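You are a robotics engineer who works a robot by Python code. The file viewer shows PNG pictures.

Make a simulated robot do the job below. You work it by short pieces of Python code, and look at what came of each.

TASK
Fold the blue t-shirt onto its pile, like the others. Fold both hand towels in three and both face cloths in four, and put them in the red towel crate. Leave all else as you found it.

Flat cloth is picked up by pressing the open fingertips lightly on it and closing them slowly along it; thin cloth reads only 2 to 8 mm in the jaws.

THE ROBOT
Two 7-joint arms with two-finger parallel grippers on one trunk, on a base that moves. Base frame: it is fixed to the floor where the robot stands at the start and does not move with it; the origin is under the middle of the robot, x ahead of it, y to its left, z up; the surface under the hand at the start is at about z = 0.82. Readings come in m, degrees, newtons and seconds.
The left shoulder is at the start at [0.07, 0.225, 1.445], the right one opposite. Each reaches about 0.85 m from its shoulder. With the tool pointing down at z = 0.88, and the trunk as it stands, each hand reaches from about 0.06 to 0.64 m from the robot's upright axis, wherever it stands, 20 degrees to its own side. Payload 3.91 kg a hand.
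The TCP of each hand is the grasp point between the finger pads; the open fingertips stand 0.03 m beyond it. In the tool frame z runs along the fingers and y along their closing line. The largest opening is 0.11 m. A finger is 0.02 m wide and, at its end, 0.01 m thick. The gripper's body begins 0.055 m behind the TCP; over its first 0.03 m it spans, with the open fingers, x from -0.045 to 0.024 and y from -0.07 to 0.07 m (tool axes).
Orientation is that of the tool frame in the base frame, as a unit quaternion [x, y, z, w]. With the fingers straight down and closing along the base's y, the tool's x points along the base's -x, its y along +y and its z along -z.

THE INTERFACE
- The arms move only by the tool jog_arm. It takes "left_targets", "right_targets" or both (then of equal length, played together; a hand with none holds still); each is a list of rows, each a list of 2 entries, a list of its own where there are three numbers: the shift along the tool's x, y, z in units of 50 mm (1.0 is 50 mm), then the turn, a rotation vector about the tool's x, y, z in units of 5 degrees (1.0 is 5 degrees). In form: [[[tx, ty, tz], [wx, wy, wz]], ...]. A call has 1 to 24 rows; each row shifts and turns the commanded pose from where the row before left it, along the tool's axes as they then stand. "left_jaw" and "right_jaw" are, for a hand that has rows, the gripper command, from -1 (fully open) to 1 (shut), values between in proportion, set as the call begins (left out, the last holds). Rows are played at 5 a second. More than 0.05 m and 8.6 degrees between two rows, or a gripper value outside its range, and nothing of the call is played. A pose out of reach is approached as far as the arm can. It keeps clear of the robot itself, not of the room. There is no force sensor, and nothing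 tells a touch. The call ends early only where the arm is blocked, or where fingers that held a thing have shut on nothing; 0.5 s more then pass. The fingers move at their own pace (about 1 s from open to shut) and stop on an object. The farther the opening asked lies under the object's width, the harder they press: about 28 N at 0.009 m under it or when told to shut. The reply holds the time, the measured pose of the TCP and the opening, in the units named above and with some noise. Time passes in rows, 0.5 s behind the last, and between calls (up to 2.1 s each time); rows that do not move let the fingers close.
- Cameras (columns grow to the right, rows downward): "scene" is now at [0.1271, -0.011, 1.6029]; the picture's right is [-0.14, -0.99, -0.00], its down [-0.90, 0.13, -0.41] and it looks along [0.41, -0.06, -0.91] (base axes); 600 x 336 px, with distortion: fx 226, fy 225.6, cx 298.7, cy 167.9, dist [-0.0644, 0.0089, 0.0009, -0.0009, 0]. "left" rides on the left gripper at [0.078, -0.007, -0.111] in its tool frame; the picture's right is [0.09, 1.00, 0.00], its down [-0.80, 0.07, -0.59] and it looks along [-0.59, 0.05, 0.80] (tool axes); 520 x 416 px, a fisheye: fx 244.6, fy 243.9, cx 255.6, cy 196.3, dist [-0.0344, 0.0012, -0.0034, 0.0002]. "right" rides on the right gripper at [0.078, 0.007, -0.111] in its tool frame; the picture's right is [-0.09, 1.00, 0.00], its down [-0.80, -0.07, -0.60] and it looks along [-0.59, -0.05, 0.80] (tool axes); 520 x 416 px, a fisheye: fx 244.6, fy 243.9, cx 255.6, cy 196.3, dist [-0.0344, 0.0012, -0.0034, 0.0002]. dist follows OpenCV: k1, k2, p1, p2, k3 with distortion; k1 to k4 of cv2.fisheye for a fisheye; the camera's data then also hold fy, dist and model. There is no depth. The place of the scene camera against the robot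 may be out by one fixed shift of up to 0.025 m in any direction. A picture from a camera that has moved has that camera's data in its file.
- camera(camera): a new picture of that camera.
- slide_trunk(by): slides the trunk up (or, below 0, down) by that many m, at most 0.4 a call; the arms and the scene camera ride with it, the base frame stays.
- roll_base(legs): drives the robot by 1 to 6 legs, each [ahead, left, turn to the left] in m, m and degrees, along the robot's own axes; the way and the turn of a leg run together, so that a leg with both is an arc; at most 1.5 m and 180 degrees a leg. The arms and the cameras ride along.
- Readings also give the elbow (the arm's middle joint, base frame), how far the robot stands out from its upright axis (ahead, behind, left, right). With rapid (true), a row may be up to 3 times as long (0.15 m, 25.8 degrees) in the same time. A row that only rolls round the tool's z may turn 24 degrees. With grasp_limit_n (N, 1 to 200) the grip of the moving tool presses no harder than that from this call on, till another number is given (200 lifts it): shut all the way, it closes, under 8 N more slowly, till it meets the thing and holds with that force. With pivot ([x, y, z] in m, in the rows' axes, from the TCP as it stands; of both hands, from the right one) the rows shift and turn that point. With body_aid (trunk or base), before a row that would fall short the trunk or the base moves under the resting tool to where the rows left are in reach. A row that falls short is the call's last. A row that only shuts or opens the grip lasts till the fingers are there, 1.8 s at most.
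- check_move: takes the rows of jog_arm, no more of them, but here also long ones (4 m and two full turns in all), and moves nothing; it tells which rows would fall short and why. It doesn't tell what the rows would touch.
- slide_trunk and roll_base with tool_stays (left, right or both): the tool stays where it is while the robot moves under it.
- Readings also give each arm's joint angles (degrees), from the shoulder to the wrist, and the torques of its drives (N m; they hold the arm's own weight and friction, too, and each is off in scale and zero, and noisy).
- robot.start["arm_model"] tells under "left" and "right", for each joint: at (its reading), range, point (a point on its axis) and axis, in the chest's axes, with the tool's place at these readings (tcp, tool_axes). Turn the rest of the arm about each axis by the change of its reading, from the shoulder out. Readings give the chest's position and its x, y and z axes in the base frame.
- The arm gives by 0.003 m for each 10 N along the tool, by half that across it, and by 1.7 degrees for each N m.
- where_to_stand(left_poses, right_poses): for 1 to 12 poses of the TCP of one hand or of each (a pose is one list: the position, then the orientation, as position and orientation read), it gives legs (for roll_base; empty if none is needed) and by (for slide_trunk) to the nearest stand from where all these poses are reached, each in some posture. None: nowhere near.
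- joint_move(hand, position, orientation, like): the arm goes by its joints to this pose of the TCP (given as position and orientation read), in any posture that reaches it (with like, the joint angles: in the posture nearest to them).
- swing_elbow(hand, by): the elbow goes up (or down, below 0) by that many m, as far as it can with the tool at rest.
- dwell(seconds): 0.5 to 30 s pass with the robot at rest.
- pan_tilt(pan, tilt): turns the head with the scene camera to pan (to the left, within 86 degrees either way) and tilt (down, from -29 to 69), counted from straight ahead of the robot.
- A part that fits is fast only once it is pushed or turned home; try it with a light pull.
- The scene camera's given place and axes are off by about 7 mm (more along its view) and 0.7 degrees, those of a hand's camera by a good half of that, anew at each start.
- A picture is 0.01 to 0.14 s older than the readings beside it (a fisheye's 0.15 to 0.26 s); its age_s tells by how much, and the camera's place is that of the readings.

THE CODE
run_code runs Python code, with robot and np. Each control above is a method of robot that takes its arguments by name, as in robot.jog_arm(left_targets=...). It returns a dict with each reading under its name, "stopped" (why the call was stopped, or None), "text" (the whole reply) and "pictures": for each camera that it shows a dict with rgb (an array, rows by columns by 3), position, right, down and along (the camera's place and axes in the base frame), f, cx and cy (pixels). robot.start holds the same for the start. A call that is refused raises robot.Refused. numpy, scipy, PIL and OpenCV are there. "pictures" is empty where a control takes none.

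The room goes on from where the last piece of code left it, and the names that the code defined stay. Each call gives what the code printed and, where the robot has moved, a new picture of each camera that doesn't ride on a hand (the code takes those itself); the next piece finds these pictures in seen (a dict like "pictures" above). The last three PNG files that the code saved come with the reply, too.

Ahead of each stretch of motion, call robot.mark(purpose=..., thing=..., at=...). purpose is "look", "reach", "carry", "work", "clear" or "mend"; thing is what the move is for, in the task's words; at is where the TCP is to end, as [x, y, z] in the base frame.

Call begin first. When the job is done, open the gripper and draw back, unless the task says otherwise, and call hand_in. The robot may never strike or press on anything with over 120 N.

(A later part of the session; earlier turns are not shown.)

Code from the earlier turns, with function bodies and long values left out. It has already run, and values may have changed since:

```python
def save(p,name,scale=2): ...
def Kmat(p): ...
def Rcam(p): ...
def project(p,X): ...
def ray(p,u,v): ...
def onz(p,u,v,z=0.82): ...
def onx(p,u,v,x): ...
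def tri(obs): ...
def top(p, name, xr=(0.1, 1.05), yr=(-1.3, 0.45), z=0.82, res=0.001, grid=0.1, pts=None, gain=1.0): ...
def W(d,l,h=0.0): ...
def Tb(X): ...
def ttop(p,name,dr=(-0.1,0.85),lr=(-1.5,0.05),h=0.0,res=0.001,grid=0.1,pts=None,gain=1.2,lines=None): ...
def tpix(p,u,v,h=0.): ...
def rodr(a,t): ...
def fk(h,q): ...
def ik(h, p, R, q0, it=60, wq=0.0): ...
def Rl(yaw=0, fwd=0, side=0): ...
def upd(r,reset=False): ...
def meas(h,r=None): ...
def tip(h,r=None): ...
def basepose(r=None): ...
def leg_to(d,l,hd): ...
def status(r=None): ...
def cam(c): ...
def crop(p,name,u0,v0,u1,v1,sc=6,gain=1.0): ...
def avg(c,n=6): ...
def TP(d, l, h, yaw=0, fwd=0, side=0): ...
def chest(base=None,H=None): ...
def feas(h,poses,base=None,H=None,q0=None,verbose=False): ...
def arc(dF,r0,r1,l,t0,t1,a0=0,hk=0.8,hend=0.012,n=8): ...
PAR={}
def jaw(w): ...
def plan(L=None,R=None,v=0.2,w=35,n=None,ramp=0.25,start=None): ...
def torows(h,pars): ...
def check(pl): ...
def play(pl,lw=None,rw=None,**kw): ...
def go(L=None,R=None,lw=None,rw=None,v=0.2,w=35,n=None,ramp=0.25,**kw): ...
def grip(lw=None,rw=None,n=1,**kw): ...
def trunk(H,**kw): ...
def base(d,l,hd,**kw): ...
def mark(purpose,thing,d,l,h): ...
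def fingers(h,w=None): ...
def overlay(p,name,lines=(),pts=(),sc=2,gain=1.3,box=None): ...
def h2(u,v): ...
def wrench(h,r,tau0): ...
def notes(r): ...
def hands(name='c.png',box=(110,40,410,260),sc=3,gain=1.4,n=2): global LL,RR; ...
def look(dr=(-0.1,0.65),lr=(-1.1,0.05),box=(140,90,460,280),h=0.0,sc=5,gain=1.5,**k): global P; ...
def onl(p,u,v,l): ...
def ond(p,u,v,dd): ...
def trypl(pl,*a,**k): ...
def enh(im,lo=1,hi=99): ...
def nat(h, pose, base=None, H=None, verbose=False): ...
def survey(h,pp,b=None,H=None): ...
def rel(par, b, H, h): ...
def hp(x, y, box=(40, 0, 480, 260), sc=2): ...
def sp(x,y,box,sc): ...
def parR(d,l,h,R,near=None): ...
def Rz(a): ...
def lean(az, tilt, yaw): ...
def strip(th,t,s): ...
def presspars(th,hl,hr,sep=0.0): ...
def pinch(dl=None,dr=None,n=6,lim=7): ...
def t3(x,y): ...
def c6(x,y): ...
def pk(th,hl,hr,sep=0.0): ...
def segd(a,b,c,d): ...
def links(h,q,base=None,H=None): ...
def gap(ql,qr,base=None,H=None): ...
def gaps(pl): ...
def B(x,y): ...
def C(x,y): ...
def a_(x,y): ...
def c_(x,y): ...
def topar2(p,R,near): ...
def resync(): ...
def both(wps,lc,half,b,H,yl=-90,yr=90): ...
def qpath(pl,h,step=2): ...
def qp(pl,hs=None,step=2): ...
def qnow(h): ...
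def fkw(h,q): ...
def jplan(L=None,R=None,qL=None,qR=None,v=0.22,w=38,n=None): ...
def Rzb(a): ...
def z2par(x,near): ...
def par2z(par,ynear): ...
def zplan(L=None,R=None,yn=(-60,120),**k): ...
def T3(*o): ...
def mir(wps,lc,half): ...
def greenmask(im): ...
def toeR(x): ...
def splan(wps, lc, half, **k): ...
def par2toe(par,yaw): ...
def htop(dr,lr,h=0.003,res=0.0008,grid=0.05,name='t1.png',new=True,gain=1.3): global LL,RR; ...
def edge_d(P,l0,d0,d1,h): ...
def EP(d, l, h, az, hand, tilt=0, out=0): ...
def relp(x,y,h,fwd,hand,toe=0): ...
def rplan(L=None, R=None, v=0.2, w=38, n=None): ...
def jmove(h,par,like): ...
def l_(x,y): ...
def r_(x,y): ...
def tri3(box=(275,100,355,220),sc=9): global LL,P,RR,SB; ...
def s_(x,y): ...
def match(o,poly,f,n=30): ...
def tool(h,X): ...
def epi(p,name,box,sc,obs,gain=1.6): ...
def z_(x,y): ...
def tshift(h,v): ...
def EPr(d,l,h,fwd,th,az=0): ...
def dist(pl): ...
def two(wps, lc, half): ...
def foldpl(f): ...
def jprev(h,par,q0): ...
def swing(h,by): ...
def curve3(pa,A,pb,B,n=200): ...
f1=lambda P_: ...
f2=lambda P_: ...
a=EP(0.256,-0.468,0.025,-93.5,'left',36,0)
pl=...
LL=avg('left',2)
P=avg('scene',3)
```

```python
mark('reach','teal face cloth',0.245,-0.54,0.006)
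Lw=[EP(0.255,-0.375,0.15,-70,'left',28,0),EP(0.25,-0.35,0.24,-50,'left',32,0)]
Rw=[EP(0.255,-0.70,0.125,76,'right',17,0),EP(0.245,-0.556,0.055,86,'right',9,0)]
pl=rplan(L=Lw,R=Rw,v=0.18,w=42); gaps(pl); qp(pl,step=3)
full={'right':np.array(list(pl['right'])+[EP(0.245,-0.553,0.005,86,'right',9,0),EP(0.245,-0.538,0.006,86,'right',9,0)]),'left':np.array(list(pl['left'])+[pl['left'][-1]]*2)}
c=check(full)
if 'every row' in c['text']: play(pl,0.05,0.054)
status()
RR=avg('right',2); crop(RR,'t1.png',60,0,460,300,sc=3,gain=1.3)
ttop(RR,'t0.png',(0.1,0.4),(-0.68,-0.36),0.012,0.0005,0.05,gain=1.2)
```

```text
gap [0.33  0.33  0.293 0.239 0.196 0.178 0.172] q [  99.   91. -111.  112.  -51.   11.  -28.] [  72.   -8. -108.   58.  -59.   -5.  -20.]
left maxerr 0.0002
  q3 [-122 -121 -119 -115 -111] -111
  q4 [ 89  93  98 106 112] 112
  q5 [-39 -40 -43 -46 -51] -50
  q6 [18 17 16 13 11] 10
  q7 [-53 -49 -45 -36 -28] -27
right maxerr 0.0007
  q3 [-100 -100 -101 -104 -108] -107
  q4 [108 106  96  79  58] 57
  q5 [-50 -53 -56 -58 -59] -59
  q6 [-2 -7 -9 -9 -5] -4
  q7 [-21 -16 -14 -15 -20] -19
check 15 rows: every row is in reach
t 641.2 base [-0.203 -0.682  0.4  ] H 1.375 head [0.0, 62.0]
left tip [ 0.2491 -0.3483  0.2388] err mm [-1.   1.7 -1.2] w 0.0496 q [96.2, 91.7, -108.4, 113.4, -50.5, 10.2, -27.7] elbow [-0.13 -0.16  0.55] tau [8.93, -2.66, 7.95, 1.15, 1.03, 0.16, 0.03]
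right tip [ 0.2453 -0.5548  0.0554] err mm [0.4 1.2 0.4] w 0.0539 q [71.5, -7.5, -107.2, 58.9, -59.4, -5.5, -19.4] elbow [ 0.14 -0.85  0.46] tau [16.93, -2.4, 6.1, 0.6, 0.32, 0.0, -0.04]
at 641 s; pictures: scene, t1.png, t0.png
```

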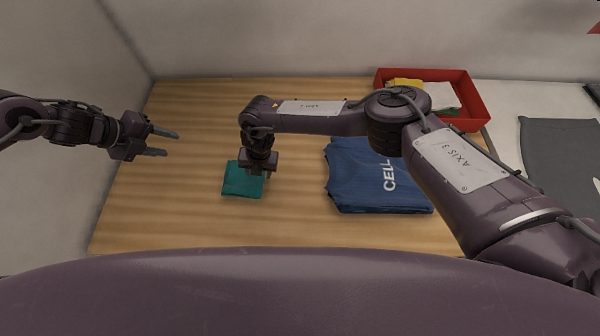

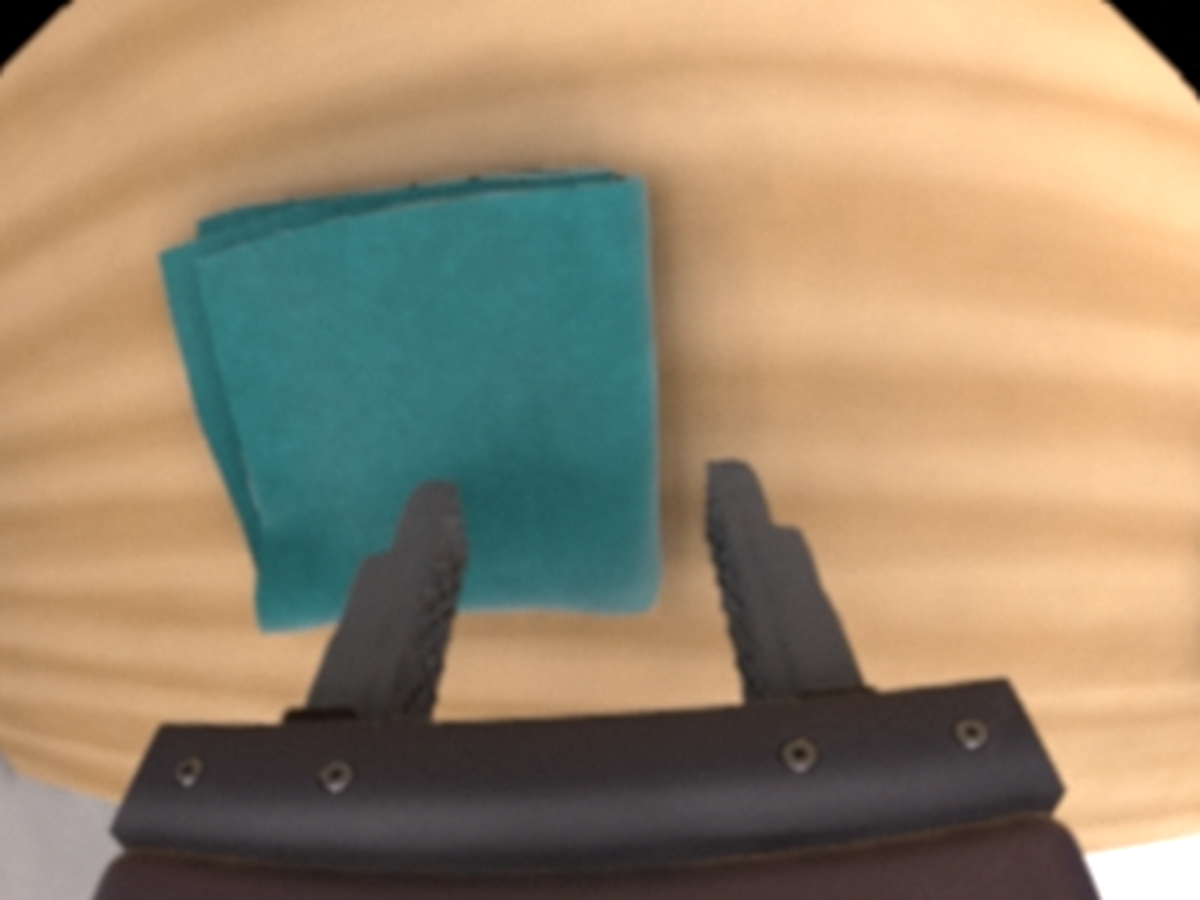

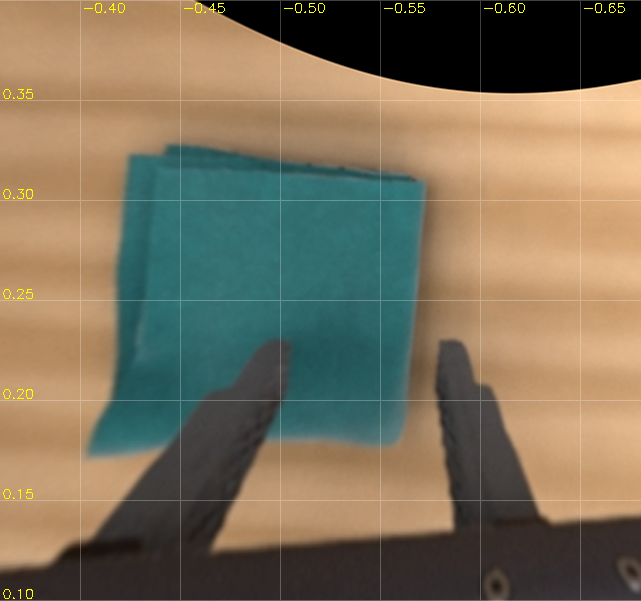

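```python
pl=rplan(R=[EP(0.248,-0.552,0.026,85,'right',9,0),EP(0.248,-0.5505,0.0048,85,'right',9,0)],v=0.06)
if trypl(pl,None,0.05):
    pinch(None,(0.001,0.013,0.001))
    grip(None,0,grasp_limit_n=30)
status()
RR=avg('right',2); crop(RR,'t1.png',60,0,460,300,sc=3,gain=1.3)
LL=avg('left',2); crop(LL,'t0.png',100,40,400,280,sc=4,gain=1.6)
```

```text
check 5 rows: every row is in reach
t 647.8 base [-0.203 -0.682  0.4  ] H 1.375 head [0.0, 62.0]
left tip [ 0.2485 -0.3485  0.2392] err mm [-1.6  1.5 -0.8] w 0.0496 q [96.2, 91.6, -108.4, 113.3, -50.5, 10.2, -27.7] elbow [-0.13 -0.16  0.55] tau [9.08, -2.69, 7.99, 0.73, 1.02, 0.27, 0.08]
right tip [ 0.2508 -0.535   0.0102] err mm [1.7 2.5 4.4] w 0.0117 q [65.4, -16.2, -110.9, 41.7, -55.1, -2.5, -24.7] elbow [ 0.12 -0.81  0.43] tau [11.73, -2.68, 2.79, 0.36, 0.02, -0.13, 0.03]
at 648 s; pictures: scene, t1.png, t0.png
```

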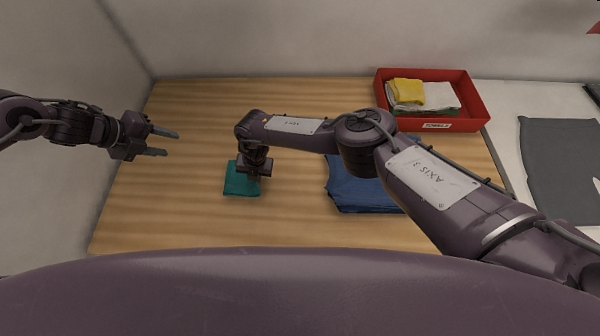

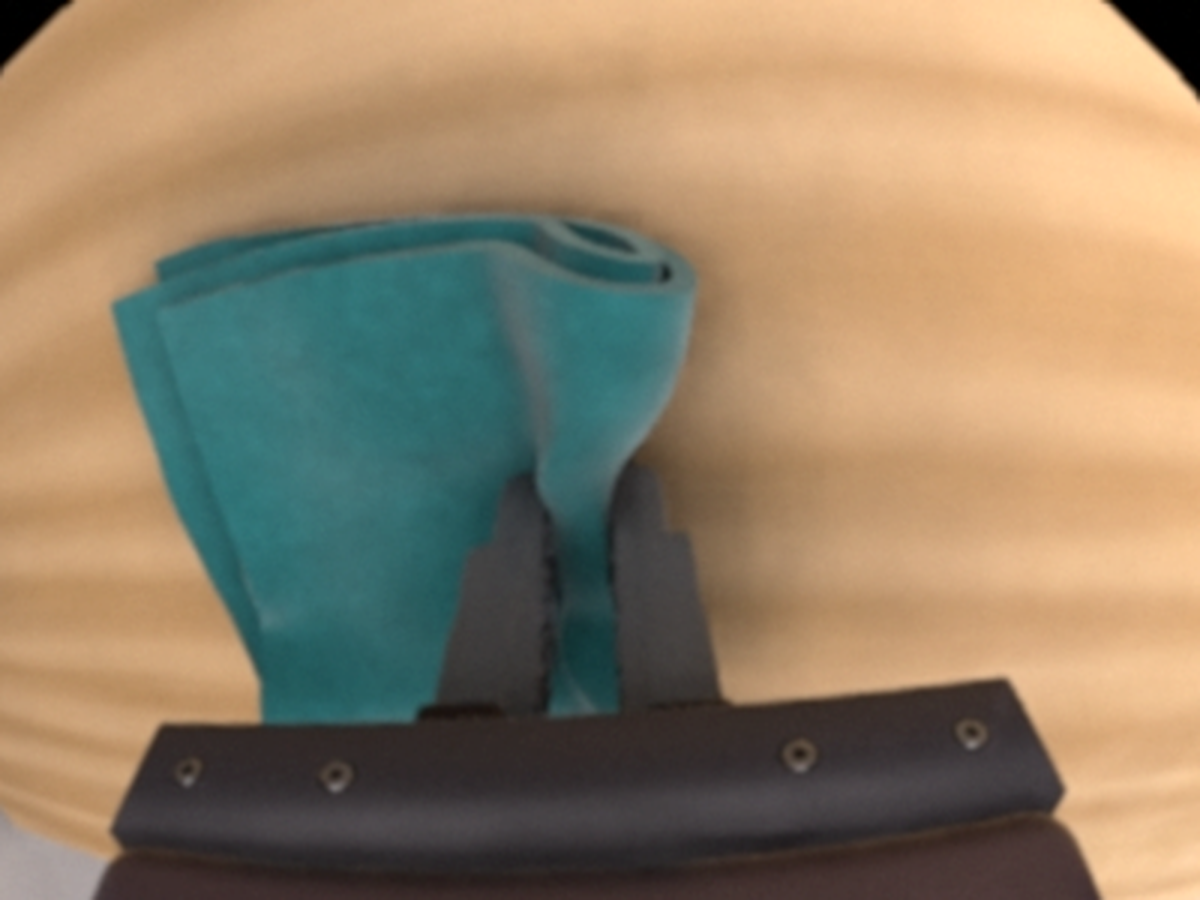

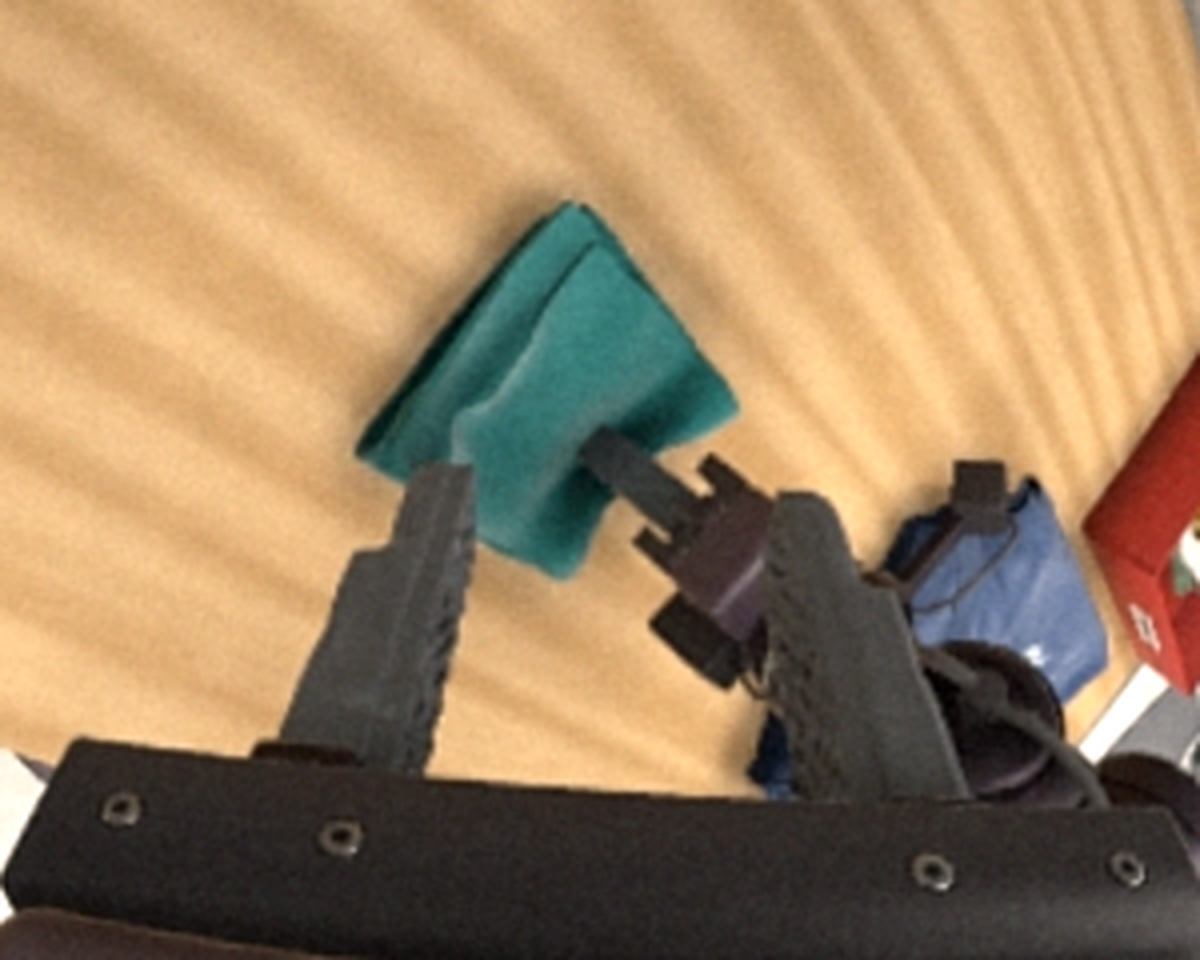

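```python
mark('carry','teal face cloth',0.60,-1.30,0.048)
pl=rplan(R=[EP(0.251,-0.522,0.06,84,'right',15,0),EP(0.262,-0.56,0.16,62,'right',24,3),EP(0.30,-0.80,0.26,0,'right',38,6)],v=0.16,w=38)
qp(pl,step=3)
trypl(pl)
status()
RR=avg('right',2); crop(RR,'t1.png',60,0,460,300,sc=3,gain=1.3)
wp=[EP(0.56,-1.29,0.205,0,'right',50,6),EP(0.714,-1.30,0.156,0,'right',63,0),EP(0.665,-1.30,0.122,0,'right',55,0),EP(0.632,-1.30,0.095,0,'right',48,0),EP(0.597,-1.30,0.045,0,'right',31,0),EP(0.572,-1.30,0.068,0,'right',26,0),EP(0.58,-1.30,0.15,0,'right',24,0)]
for b in ((-0.125,-1.10,0),(-0.125,-1.10,8),(-0.125,-1.05,0)):
  for H in (1.375,1.33,1.29):
    e,Q=feas('right',[TP(*x) for x in wp],base=b,H=H); print(b,H,e.round(3),Q[1].round(),Q[4].round())
```

```text
right maxerr 0.0007
  q3 [-109 -100  -92  -87  -84  -83] -83
  q4 [ 46  68  90 106 117 123] 122
  q5 [-55 -56 -57 -62 -67 -67] -67
  q6 [ -3 -10 -19 -31 -39 -44] -44
  q7 [-23 -11   8  30  49  59] 58
check 16 rows: every row is in reach
t 651.4 base [-0.203 -0.682  0.4  ] H 1.3746 head [0.0, 62.0]
left tip [ 0.2489 -0.3488  0.2391] err mm [-1.2  1.2 -0.9] w 0.0496 q [96.2, 91.8, -108.4, 113.1, -50.5, 10.5, -28.0] elbow [-0.13 -0.16  0.55] tau [9.6, -2.62, 7.74, 1.05, 1.01, 0.18, 0.05]
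right tip [ 0.2997 -0.7985  0.2602] err mm [-0.2  1.5  0.2] w 0.0099 q [74.8, 49.1, -83.8, 123.3, -68.7, -44.7, 60.7] elbow [ 0.07 -1.12  0.5 ] tau [14.18, 0.74, 7.61, 0.91, 0.64, -0.7, 0.06]
(-0.125, -1.1, 0) 1.375 [0.004 0.008 0.001 0.    0.002 0.001 0.001] [  66.   13. -105.   28.   -0.  -15.   14.] [  66.   16. -100.   36.  -33.  -11.   19.]
(-0.125, -1.1, 0) 1.33 [0.004 0.004 0.001 0.    0.002 0.001 0.   ] [  71.   20. -102.   42.   -4.  -21.   13.] [ 70.  22. -97.  47. -38. -16.  20.]
(-0.125, -1.1, 0) 1.29 [0.003 0.003 0.001 0.    0.002 0.    0.001] [ 75.  24. -99.  50.  -9. -24.  12.] [ 73.  26. -94.  53. -43. -18.  21.]
(-0.125, -1.1, 8) 1.375 [0.005 0.004 0.001 0.    0.002 0.001 0.001] [  66.   31. -103.   46.    2.  -23.   14.] [ 65.  32. -98.  51. -32. -17.  22.]
(-0.125, -1.1, 8) 1.33 [0.004 0.003 0.001 0.    0.001 0.    0.001] [  70.   36. -100.   56.   -3.  -26.   13.] [ 68.  37. -95.  59. -38. -20.  23.]
(-0.125, -1.1, 8) 1.29 [0.004 0.003 0.001 0.    0.001 0.    0.001] [ 73.  40. -97.  62.  -8. -28.  12.] [ 71.  40. -92.  65. -43. -22.  25.]
(-0.125, -1.05, 0) 1.375 [0.004 0.008 0.001 0.    0.002 0.001 0.001] [  65.   17. -101.   28.    1.  -11.   10.] [ 66.  21. -99.  36. -32.  -8.  15.]
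(-0.125, -1.05, 0) 1.33 [0.029 0.004 0.001 0.    0.002 0.001 0.   ] [ 68.  25. -94.  42.  -4. -17.   5.] [ 68.  27. -91.  47. -38. -15.  12.]
(-0.125, -1.05, 0) 1.29 [0.003 0.003 0.001 0.    0.002 0.    0.001] [ 73.  29. -96.  50.  -8. -19.   8.] [ 73.  31. -93.  54. -42. -16.  17.]
at 652 s; pictures: scene, t1.png
```

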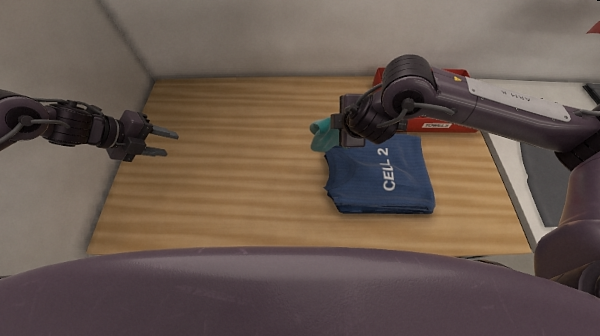

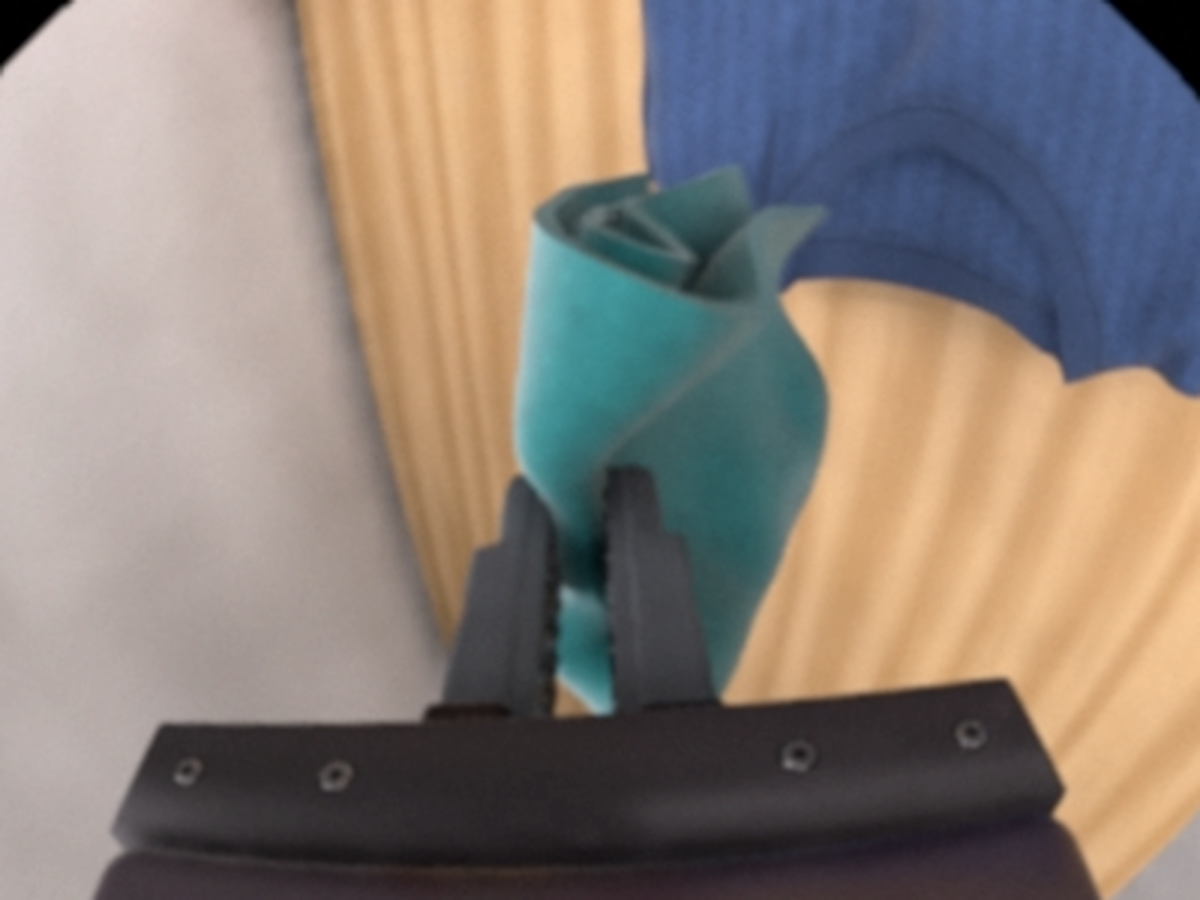

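```python
base(-0.125,-1.10,7)
status()
look(dr=(0.4,0.8),lr=(-1.5,-0.95),box=(250,50,450,180),sc=6,h=0.03,gain=1.2)
pl=rplan(R=[EP(0.55,-1.25,0.225,3,'right',50,5),EP(0.69,-1.303,0.172,0,'right',62,0)],v=0.18)
qp(pl,step=3)
trypl(pl)
status()
RR=avg('right',2); crop(RR,'t1.png',40,0,480,330,sc=3,gain=1.1)
LL=avg('left',3); crop(LL,'c.png',260,60,520,330,sc=4,gain=1.4)
```

```text
t 655.1 base [-0.131 -1.094  6.9  ] H 1.3746 head [0.1, 62.0]
left tip [ 0.2822 -0.7053  0.2384] err mm [0. 0. 0.] w 0.0496 q [96.2, 91.9, -108.4, 113.1, -50.5, 10.7, -28.0] elbow [-0.11 -0.56  0.55] tau [9.01, -3.03, 7.83, 1.14, 1.07, 0.3, 0.0]
right tip [ 0.3862 -1.1457  0.2609] err mm [0. 0. 0.] w 0.0099 q [74.8, 49.0, -83.8, 123.3, -68.7, -44.7, 60.8] elbow [ 0.19 -1.5   0.5 ] tau [13.76, 1.05, 7.28, 0.9, 0.61, -0.6, -0.06]
right maxerr 0.0011
  q3 [-84 -88 -92 -96] -97
  q4 [121 112  96  74] 56
  q5 [-62 -41 -21  -7] 0
  q6 [-44 -42 -36 -31] -25
  q7 [53 32 18 11] 9
check 12 rows: every row is in reach
t 659.0 base [-0.131 -1.095  6.9  ] H 1.3754 head [0.0, 62.0]
left tip [ 0.2833 -0.7081  0.2388] err mm [ 1.2 -2.8  0.4] w 0.0496 q [96.1, 91.9, -108.4, 113.2, -50.3, 10.6, -28.0] elbow [-0.11 -0.56  0.55] tau [9.08, -1.87, 7.72, 1.31, 0.96, 0.2, 0.03]
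right tip [ 0.6911 -1.3048  0.1697] err mm [ 1.1 -1.9 -2.2] w 0.0097 q [64.9, 37.6, -95.5, 58.2, -0.2, -26.2, 7.9] elbow [ 0.21 -1.45  0.45] tau [19.36, 2.75, 6.63, 0.38, 1.93, -0.25, -0.02]
at 659 s; pictures: scene, s.png, t1.png, c.png
```

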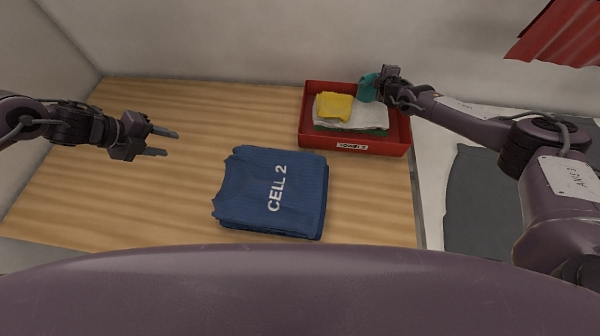

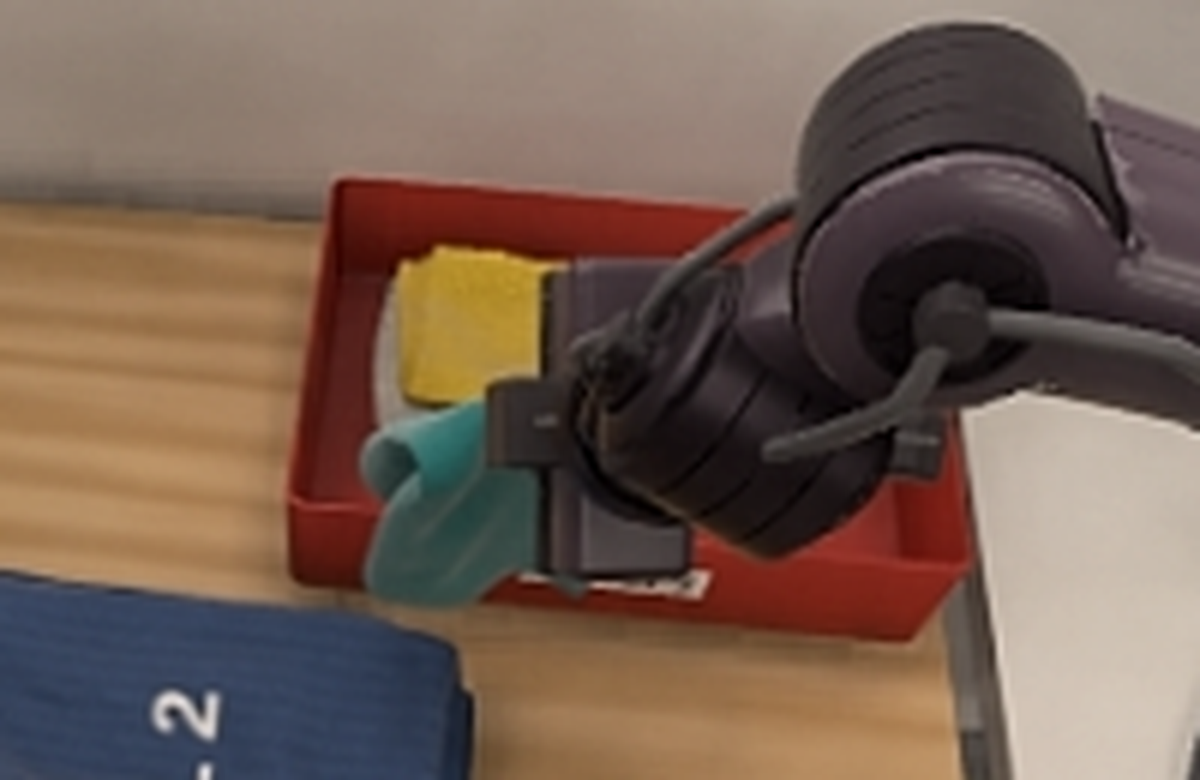

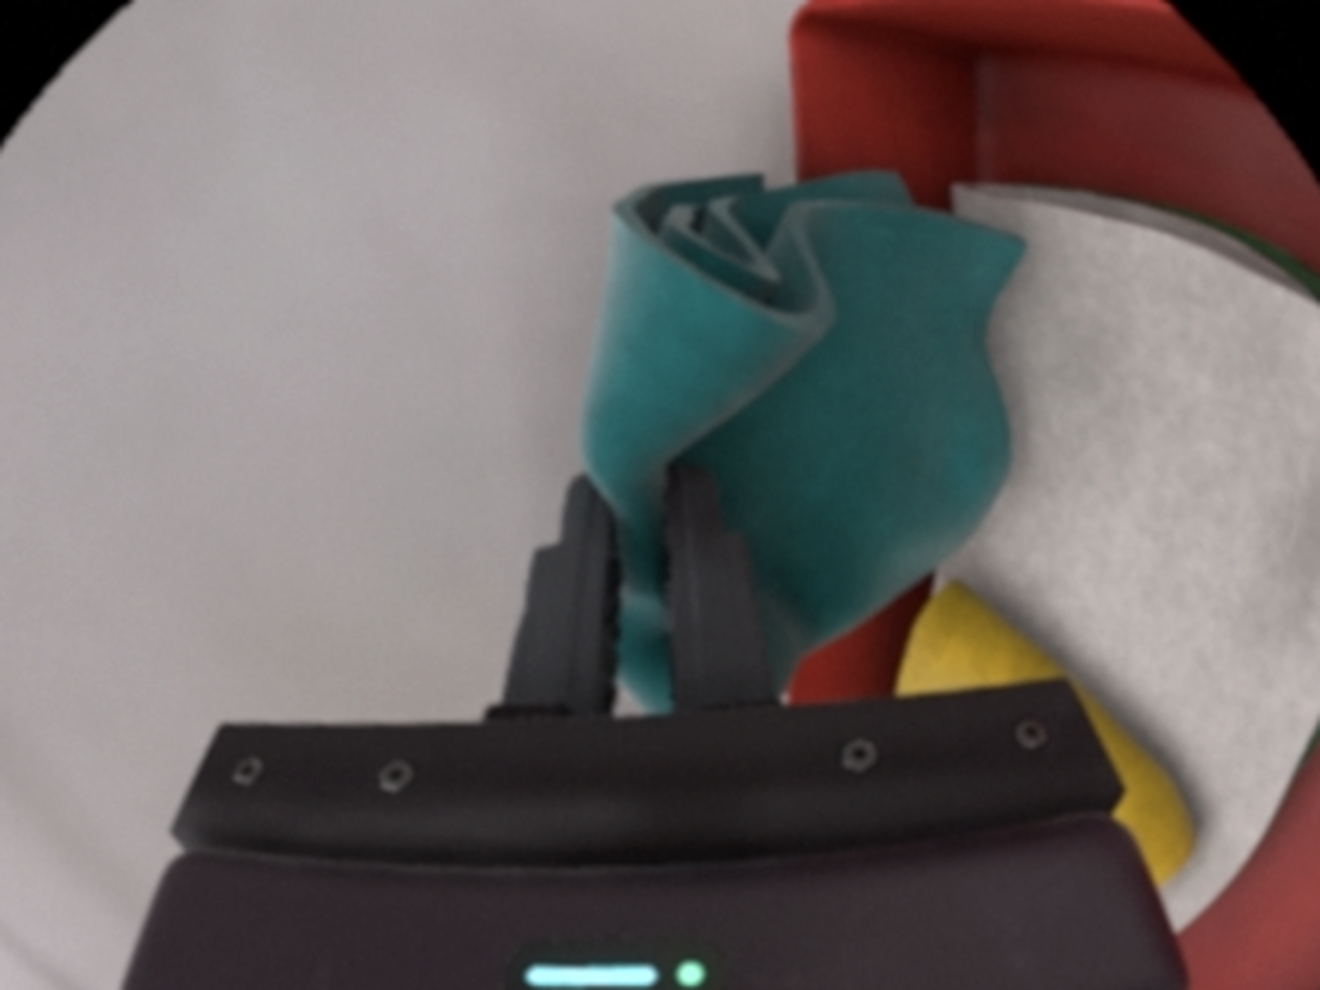

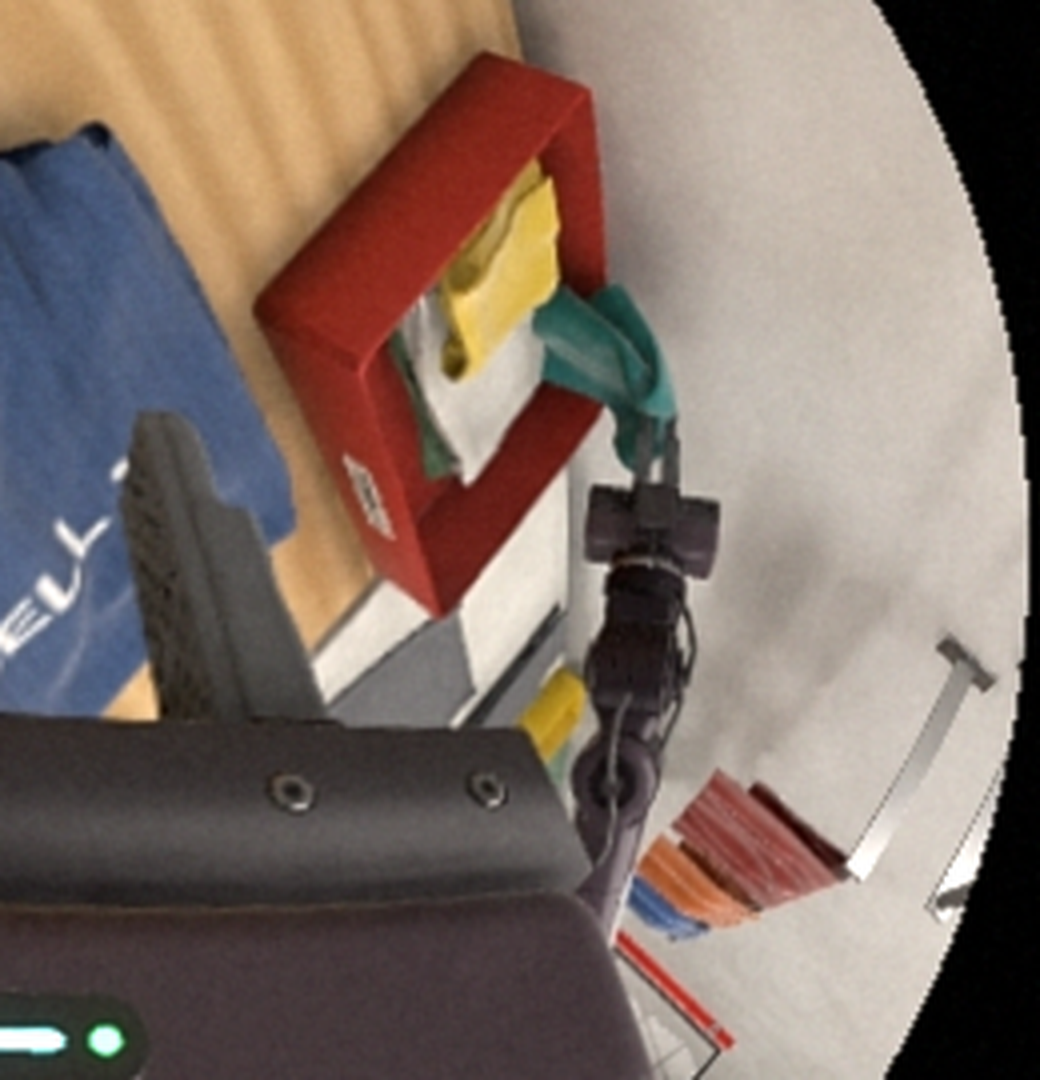

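```python
print('L1 corner',T3((RR,381.2,80.5),(LL,394.8,154.2)))
print('L1 left',T3((RR,360,180),(LL,393,139.5)))
for h in (0.03,0.04): print(h,[tpix(RR,u,v,h).round(3) for u,v in ((357,61.5),(356,194),(438,280),(432,308))])
P=avg('scene',4); ttop(P,'t0.png',(0.45,0.8),(-1.47,-1.0),0.035,0.0005,0.05,gain=1.2)
```

```text
L1 corner (array([ 0.6783, -1.3544,  0.0474]), [[5.5, -0.2], [1.2, -0.5]])
L1 left (array([ 0.677 , -1.2571,  0.0552]), [[10.8, 0.2], [3.0, -1.0]])
0.03 [array([ 0.727, -1.364,  0.03 ]), array([ 0.711, -1.209,  0.03 ]), array([ 0.567, -1.183,  0.03 ]), array([ 0.55 , -1.142,  0.03 ])]
0.04 [array([ 0.718, -1.365,  0.04 ]), array([ 0.704, -1.218,  0.04 ]), array([ 0.567, -1.193,  0.04 ]), array([ 0.551, -1.154,  0.04 ])]
at 659 s; pictures: t0.png
```

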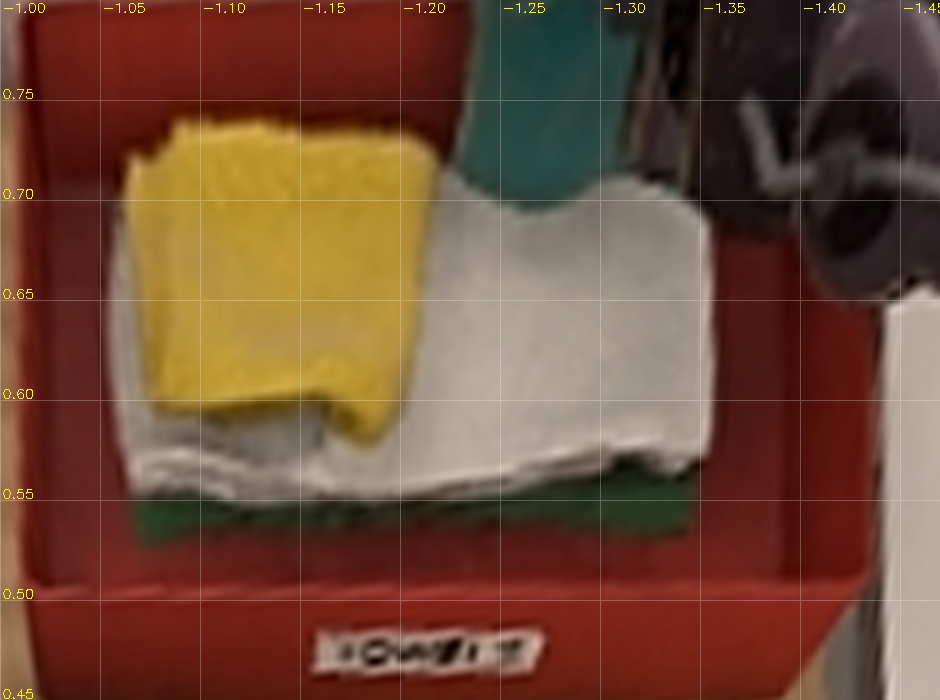

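```python
l0=-1.297
pl=rplan(R=[EP(0.720,l0-0.001,0.170,0,'right',62,0),EP(0.718,l0,0.151,0,'right',60,0),EP(0.675,l0,0.133,0,'right',54,0),EP(0.638,l0,0.102,0,'right',46,0)],v=0.07)
qp(pl,step=3)
trypl(pl)
status()
RR=avg('right',2); crop(RR,'t1.png',40,0,480,330,sc=3,gain=1.1)
LL=avg('left',3); crop(LL,'t0.png',330,80,460,220,sc=7,gain=1.4)
P=avg('scene',3); crop(P,'s.png',295,65,420,165,sc=8,gain=1.3)
```

```text
right maxerr 0.0004
  q3 [-95 -95 -94 -93 -93] -92
  q4 [53 43 49 57 58] 58
  q5 [ -1  -2  -7 -13 -17] -17
  q6 [-24 -20 -22 -25 -25] -24
  q7 [ 8  8  9 11 13] 13
check 13 rows: every row is in reach
t 662.2 base [-0.131 -1.095  6.9  ] H 1.3744 head [0.0, 62.0]
left tip [ 0.2831 -0.7082  0.2391] err mm [ 0.9 -3.   0.7] w 0.0496 q [96.2, 92.0, -108.3, 113.2, -50.5, 10.6, -28.0] elbow [-0.11 -0.56  0.55] tau [9.09, -2.25, 7.96, 1.3, 0.97, 0.12, 0.07]
right tip [ 0.6384 -1.298   0.1001] err mm [ 0.4 -1.  -1.8] w 0.0096 q [63.3, 37.1, -92.9, 58.9, -17.5, -25.1, 13.5] elbow [ 0.21 -1.45  0.44] tau [19.48, 2.1, 6.75, 0.41, 1.26, -0.28, -0.03]
at 662 s; pictures: scene, t1.png, t0.png, s.png
```

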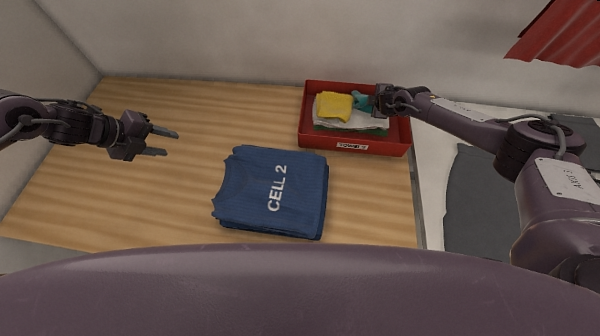

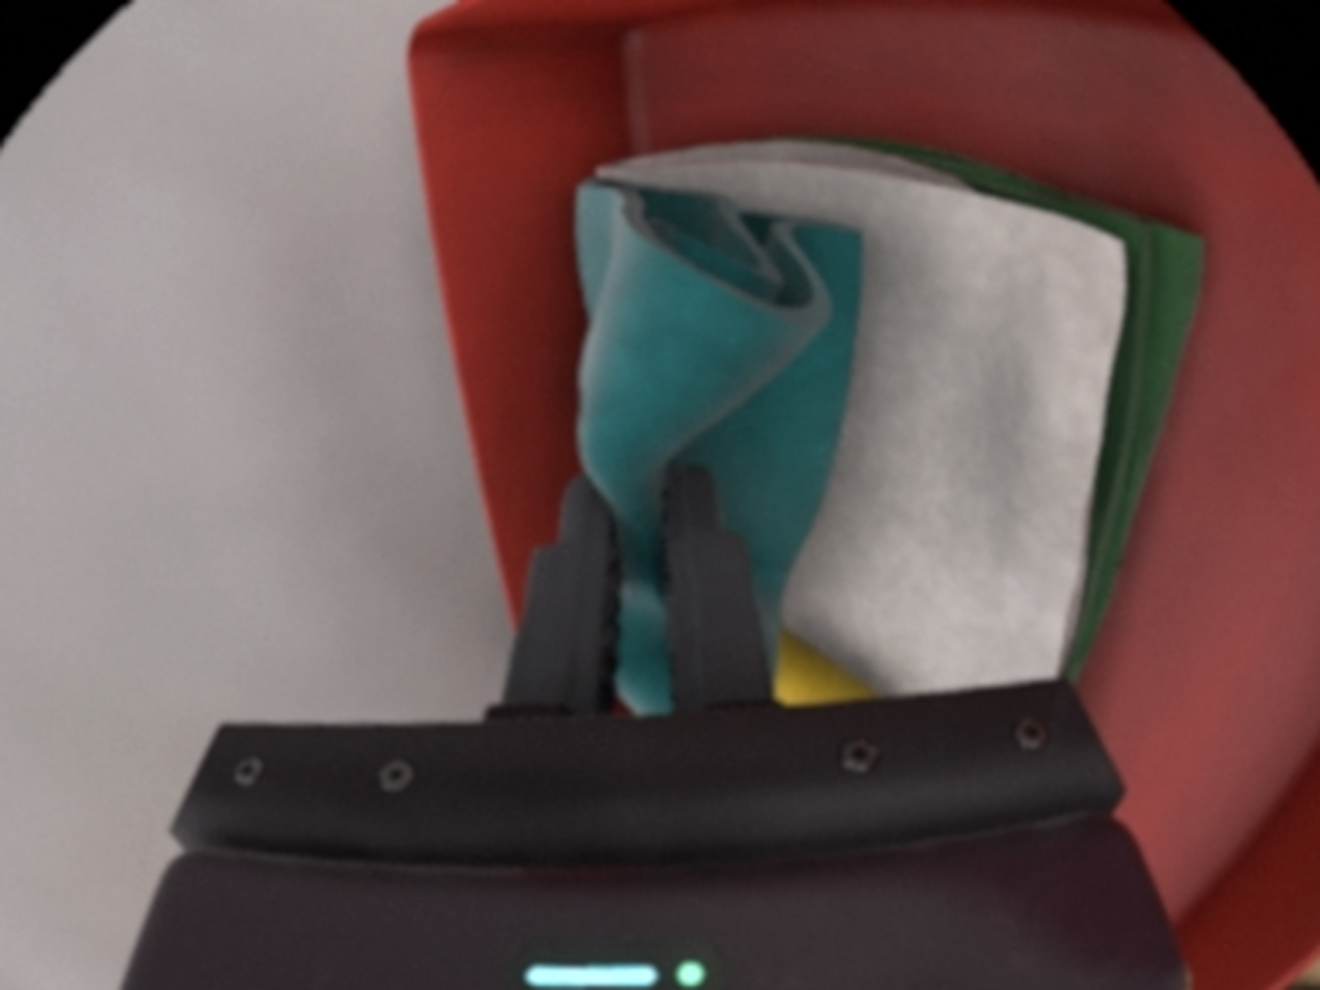

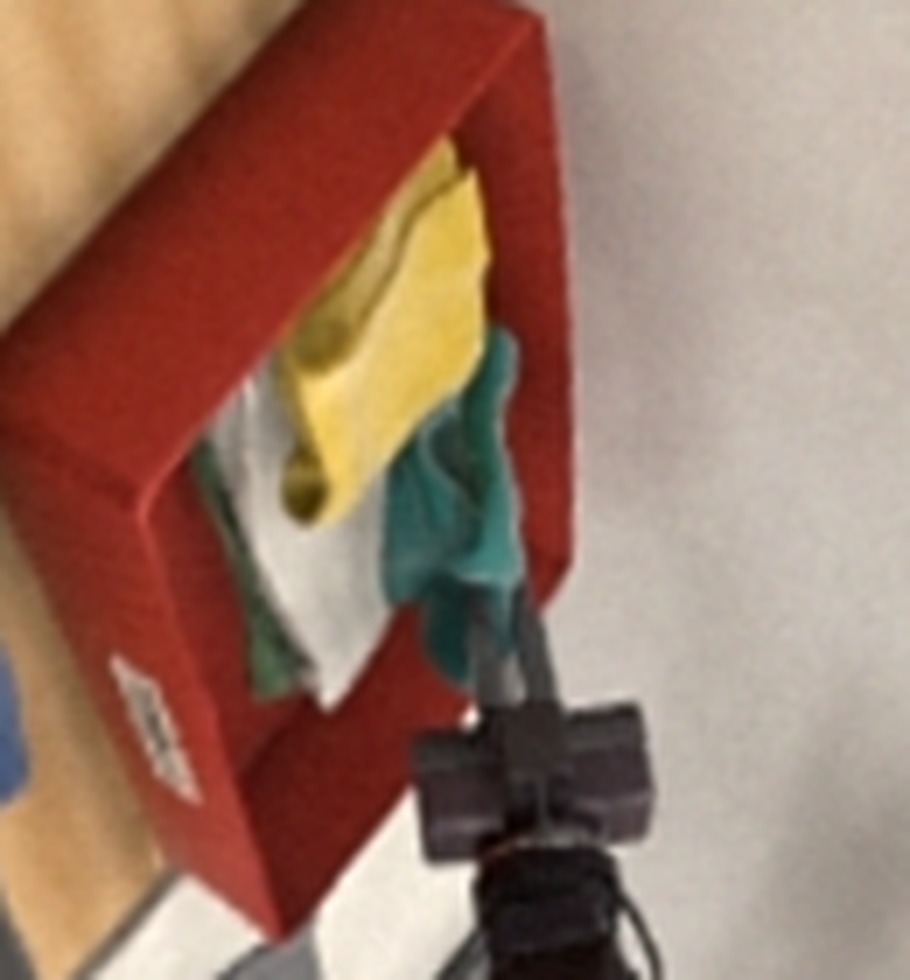

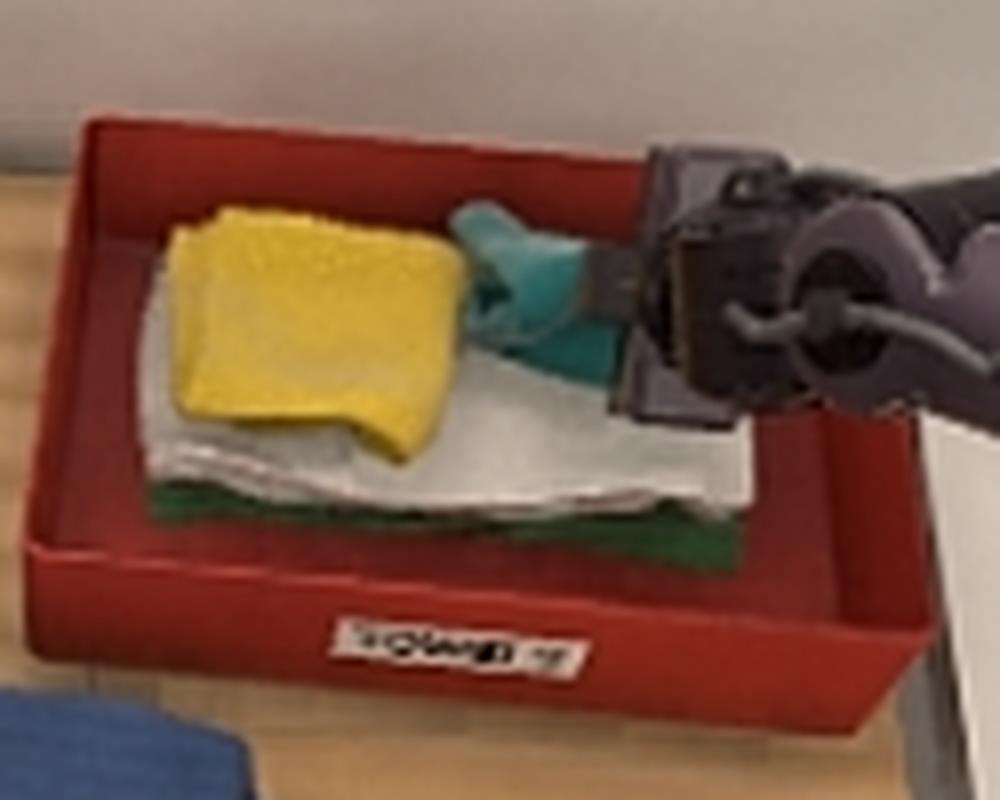

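```python
print('L1 corner',T3((RR,326.3,77),(LL,385.5,165.2)))
for h in (0.02,0.03,0.04,0.05): print(h,[tpix(RR,u,v,h).round(3) for u,v in ((238.5,57),(414,80),(326.3,77),(312,175))])
print('stack NR',T3((RR,414,80),(LL,376.3,181)))
print('crate floor far right',tpix(RR,251,10,0.004).round(3),'rim',tpix(RR,177,13,0.08).round(3))
```

```text
L1 corner (array([ 0.6171, -1.3517,  0.0438]), [[3.5, -0.6], [0.6, -0.3]])
0.02 [array([ 0.739, -1.363,  0.02 ]), array([ 0.562, -1.358,  0.02 ]), array([ 0.634, -1.347,  0.02 ]), array([ 0.647, -1.248,  0.02 ])]
0.03 [array([ 0.727, -1.364,  0.03 ]), array([ 0.561, -1.359,  0.03 ]), array([ 0.628, -1.349,  0.03 ]), array([ 0.64 , -1.255,  0.03 ])]
0.04 [array([ 0.715, -1.364,  0.04 ]), array([ 0.559, -1.36 ,  0.04 ]), array([ 0.622, -1.35 ,  0.04 ]), array([ 0.634, -1.263,  0.04 ])]
0.05 [array([ 0.703, -1.365,  0.05 ]), array([ 0.557, -1.361,  0.05 ]), array([ 0.616, -1.352,  0.05 ]), array([ 0.627, -1.27 ,  0.05 ])]
stack NR (array([ 0.5534, -1.3622,  0.0481]), [[6.9, -0.4], [0.8, -0.9]])
crate floor far right [ 0.729 -1.417  0.004] rim [ 0.748 -1.421  0.08 ]
at 662 s; pictures: none, as the robot has not moved
```

```python
mark('mend','teal face cloth',0.607,-1.297,0.05)
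pl=rplan(R=[EP(0.655,l0,0.165,0,'right',62,0),EP(0.69,l0,0.195,0,'right',80,0)],v=0.1)
qp(pl,step=3)
trypl(pl)
status()
RR=avg('right',3); crop(RR,'t1.png',100,0,520,330,sc=3,gain=1.1)
LL=avg('left',4); crop(LL,'t0.png',350,90,480,230,sc=7,gain=1.4)
P=avg('scene',3); crop(P,'s.png',295,45,420,145,sc=8,gain=1.3)
```

```text
right maxerr 0.0007
  q3 [ -94  -98 -104] -104
  q4 [62 68 54] 53
  q5 [-14   3  28] 28
  q6 [-27 -32 -29] -29
  q7 [13  8  3] 2
check 7 rows: every row is in reach
t 664.6 base [-0.131 -1.095  6.9  ] H 1.3748 head [0.0, 62.0]
left tip [ 0.2832 -0.7081  0.2389] err mm [ 1.1 -2.8  0.5] w 0.0496 q [96.2, 92.0, -108.4, 113.2, -50.4, 10.6, -28.0] elbow [-0.11 -0.56  0.55] tau [9.0, -3.15, 8.23, 0.88, 1.0, 0.18, 0.02]
right tip [ 0.691  -1.2981  0.1921] err mm [ 1.  -1.  -2.8] w 0.0095 q [60.8, 34.2, -104.0, 54.2, 28.7, -29.1, 2.6] elbow [ 0.21 -1.43  0.43] tau [19.46, 3.29, 5.96, -0.35, 2.14, -0.2, -0.12]
at 665 s; pictures: scene, t1.png, t0.png, s.png
```

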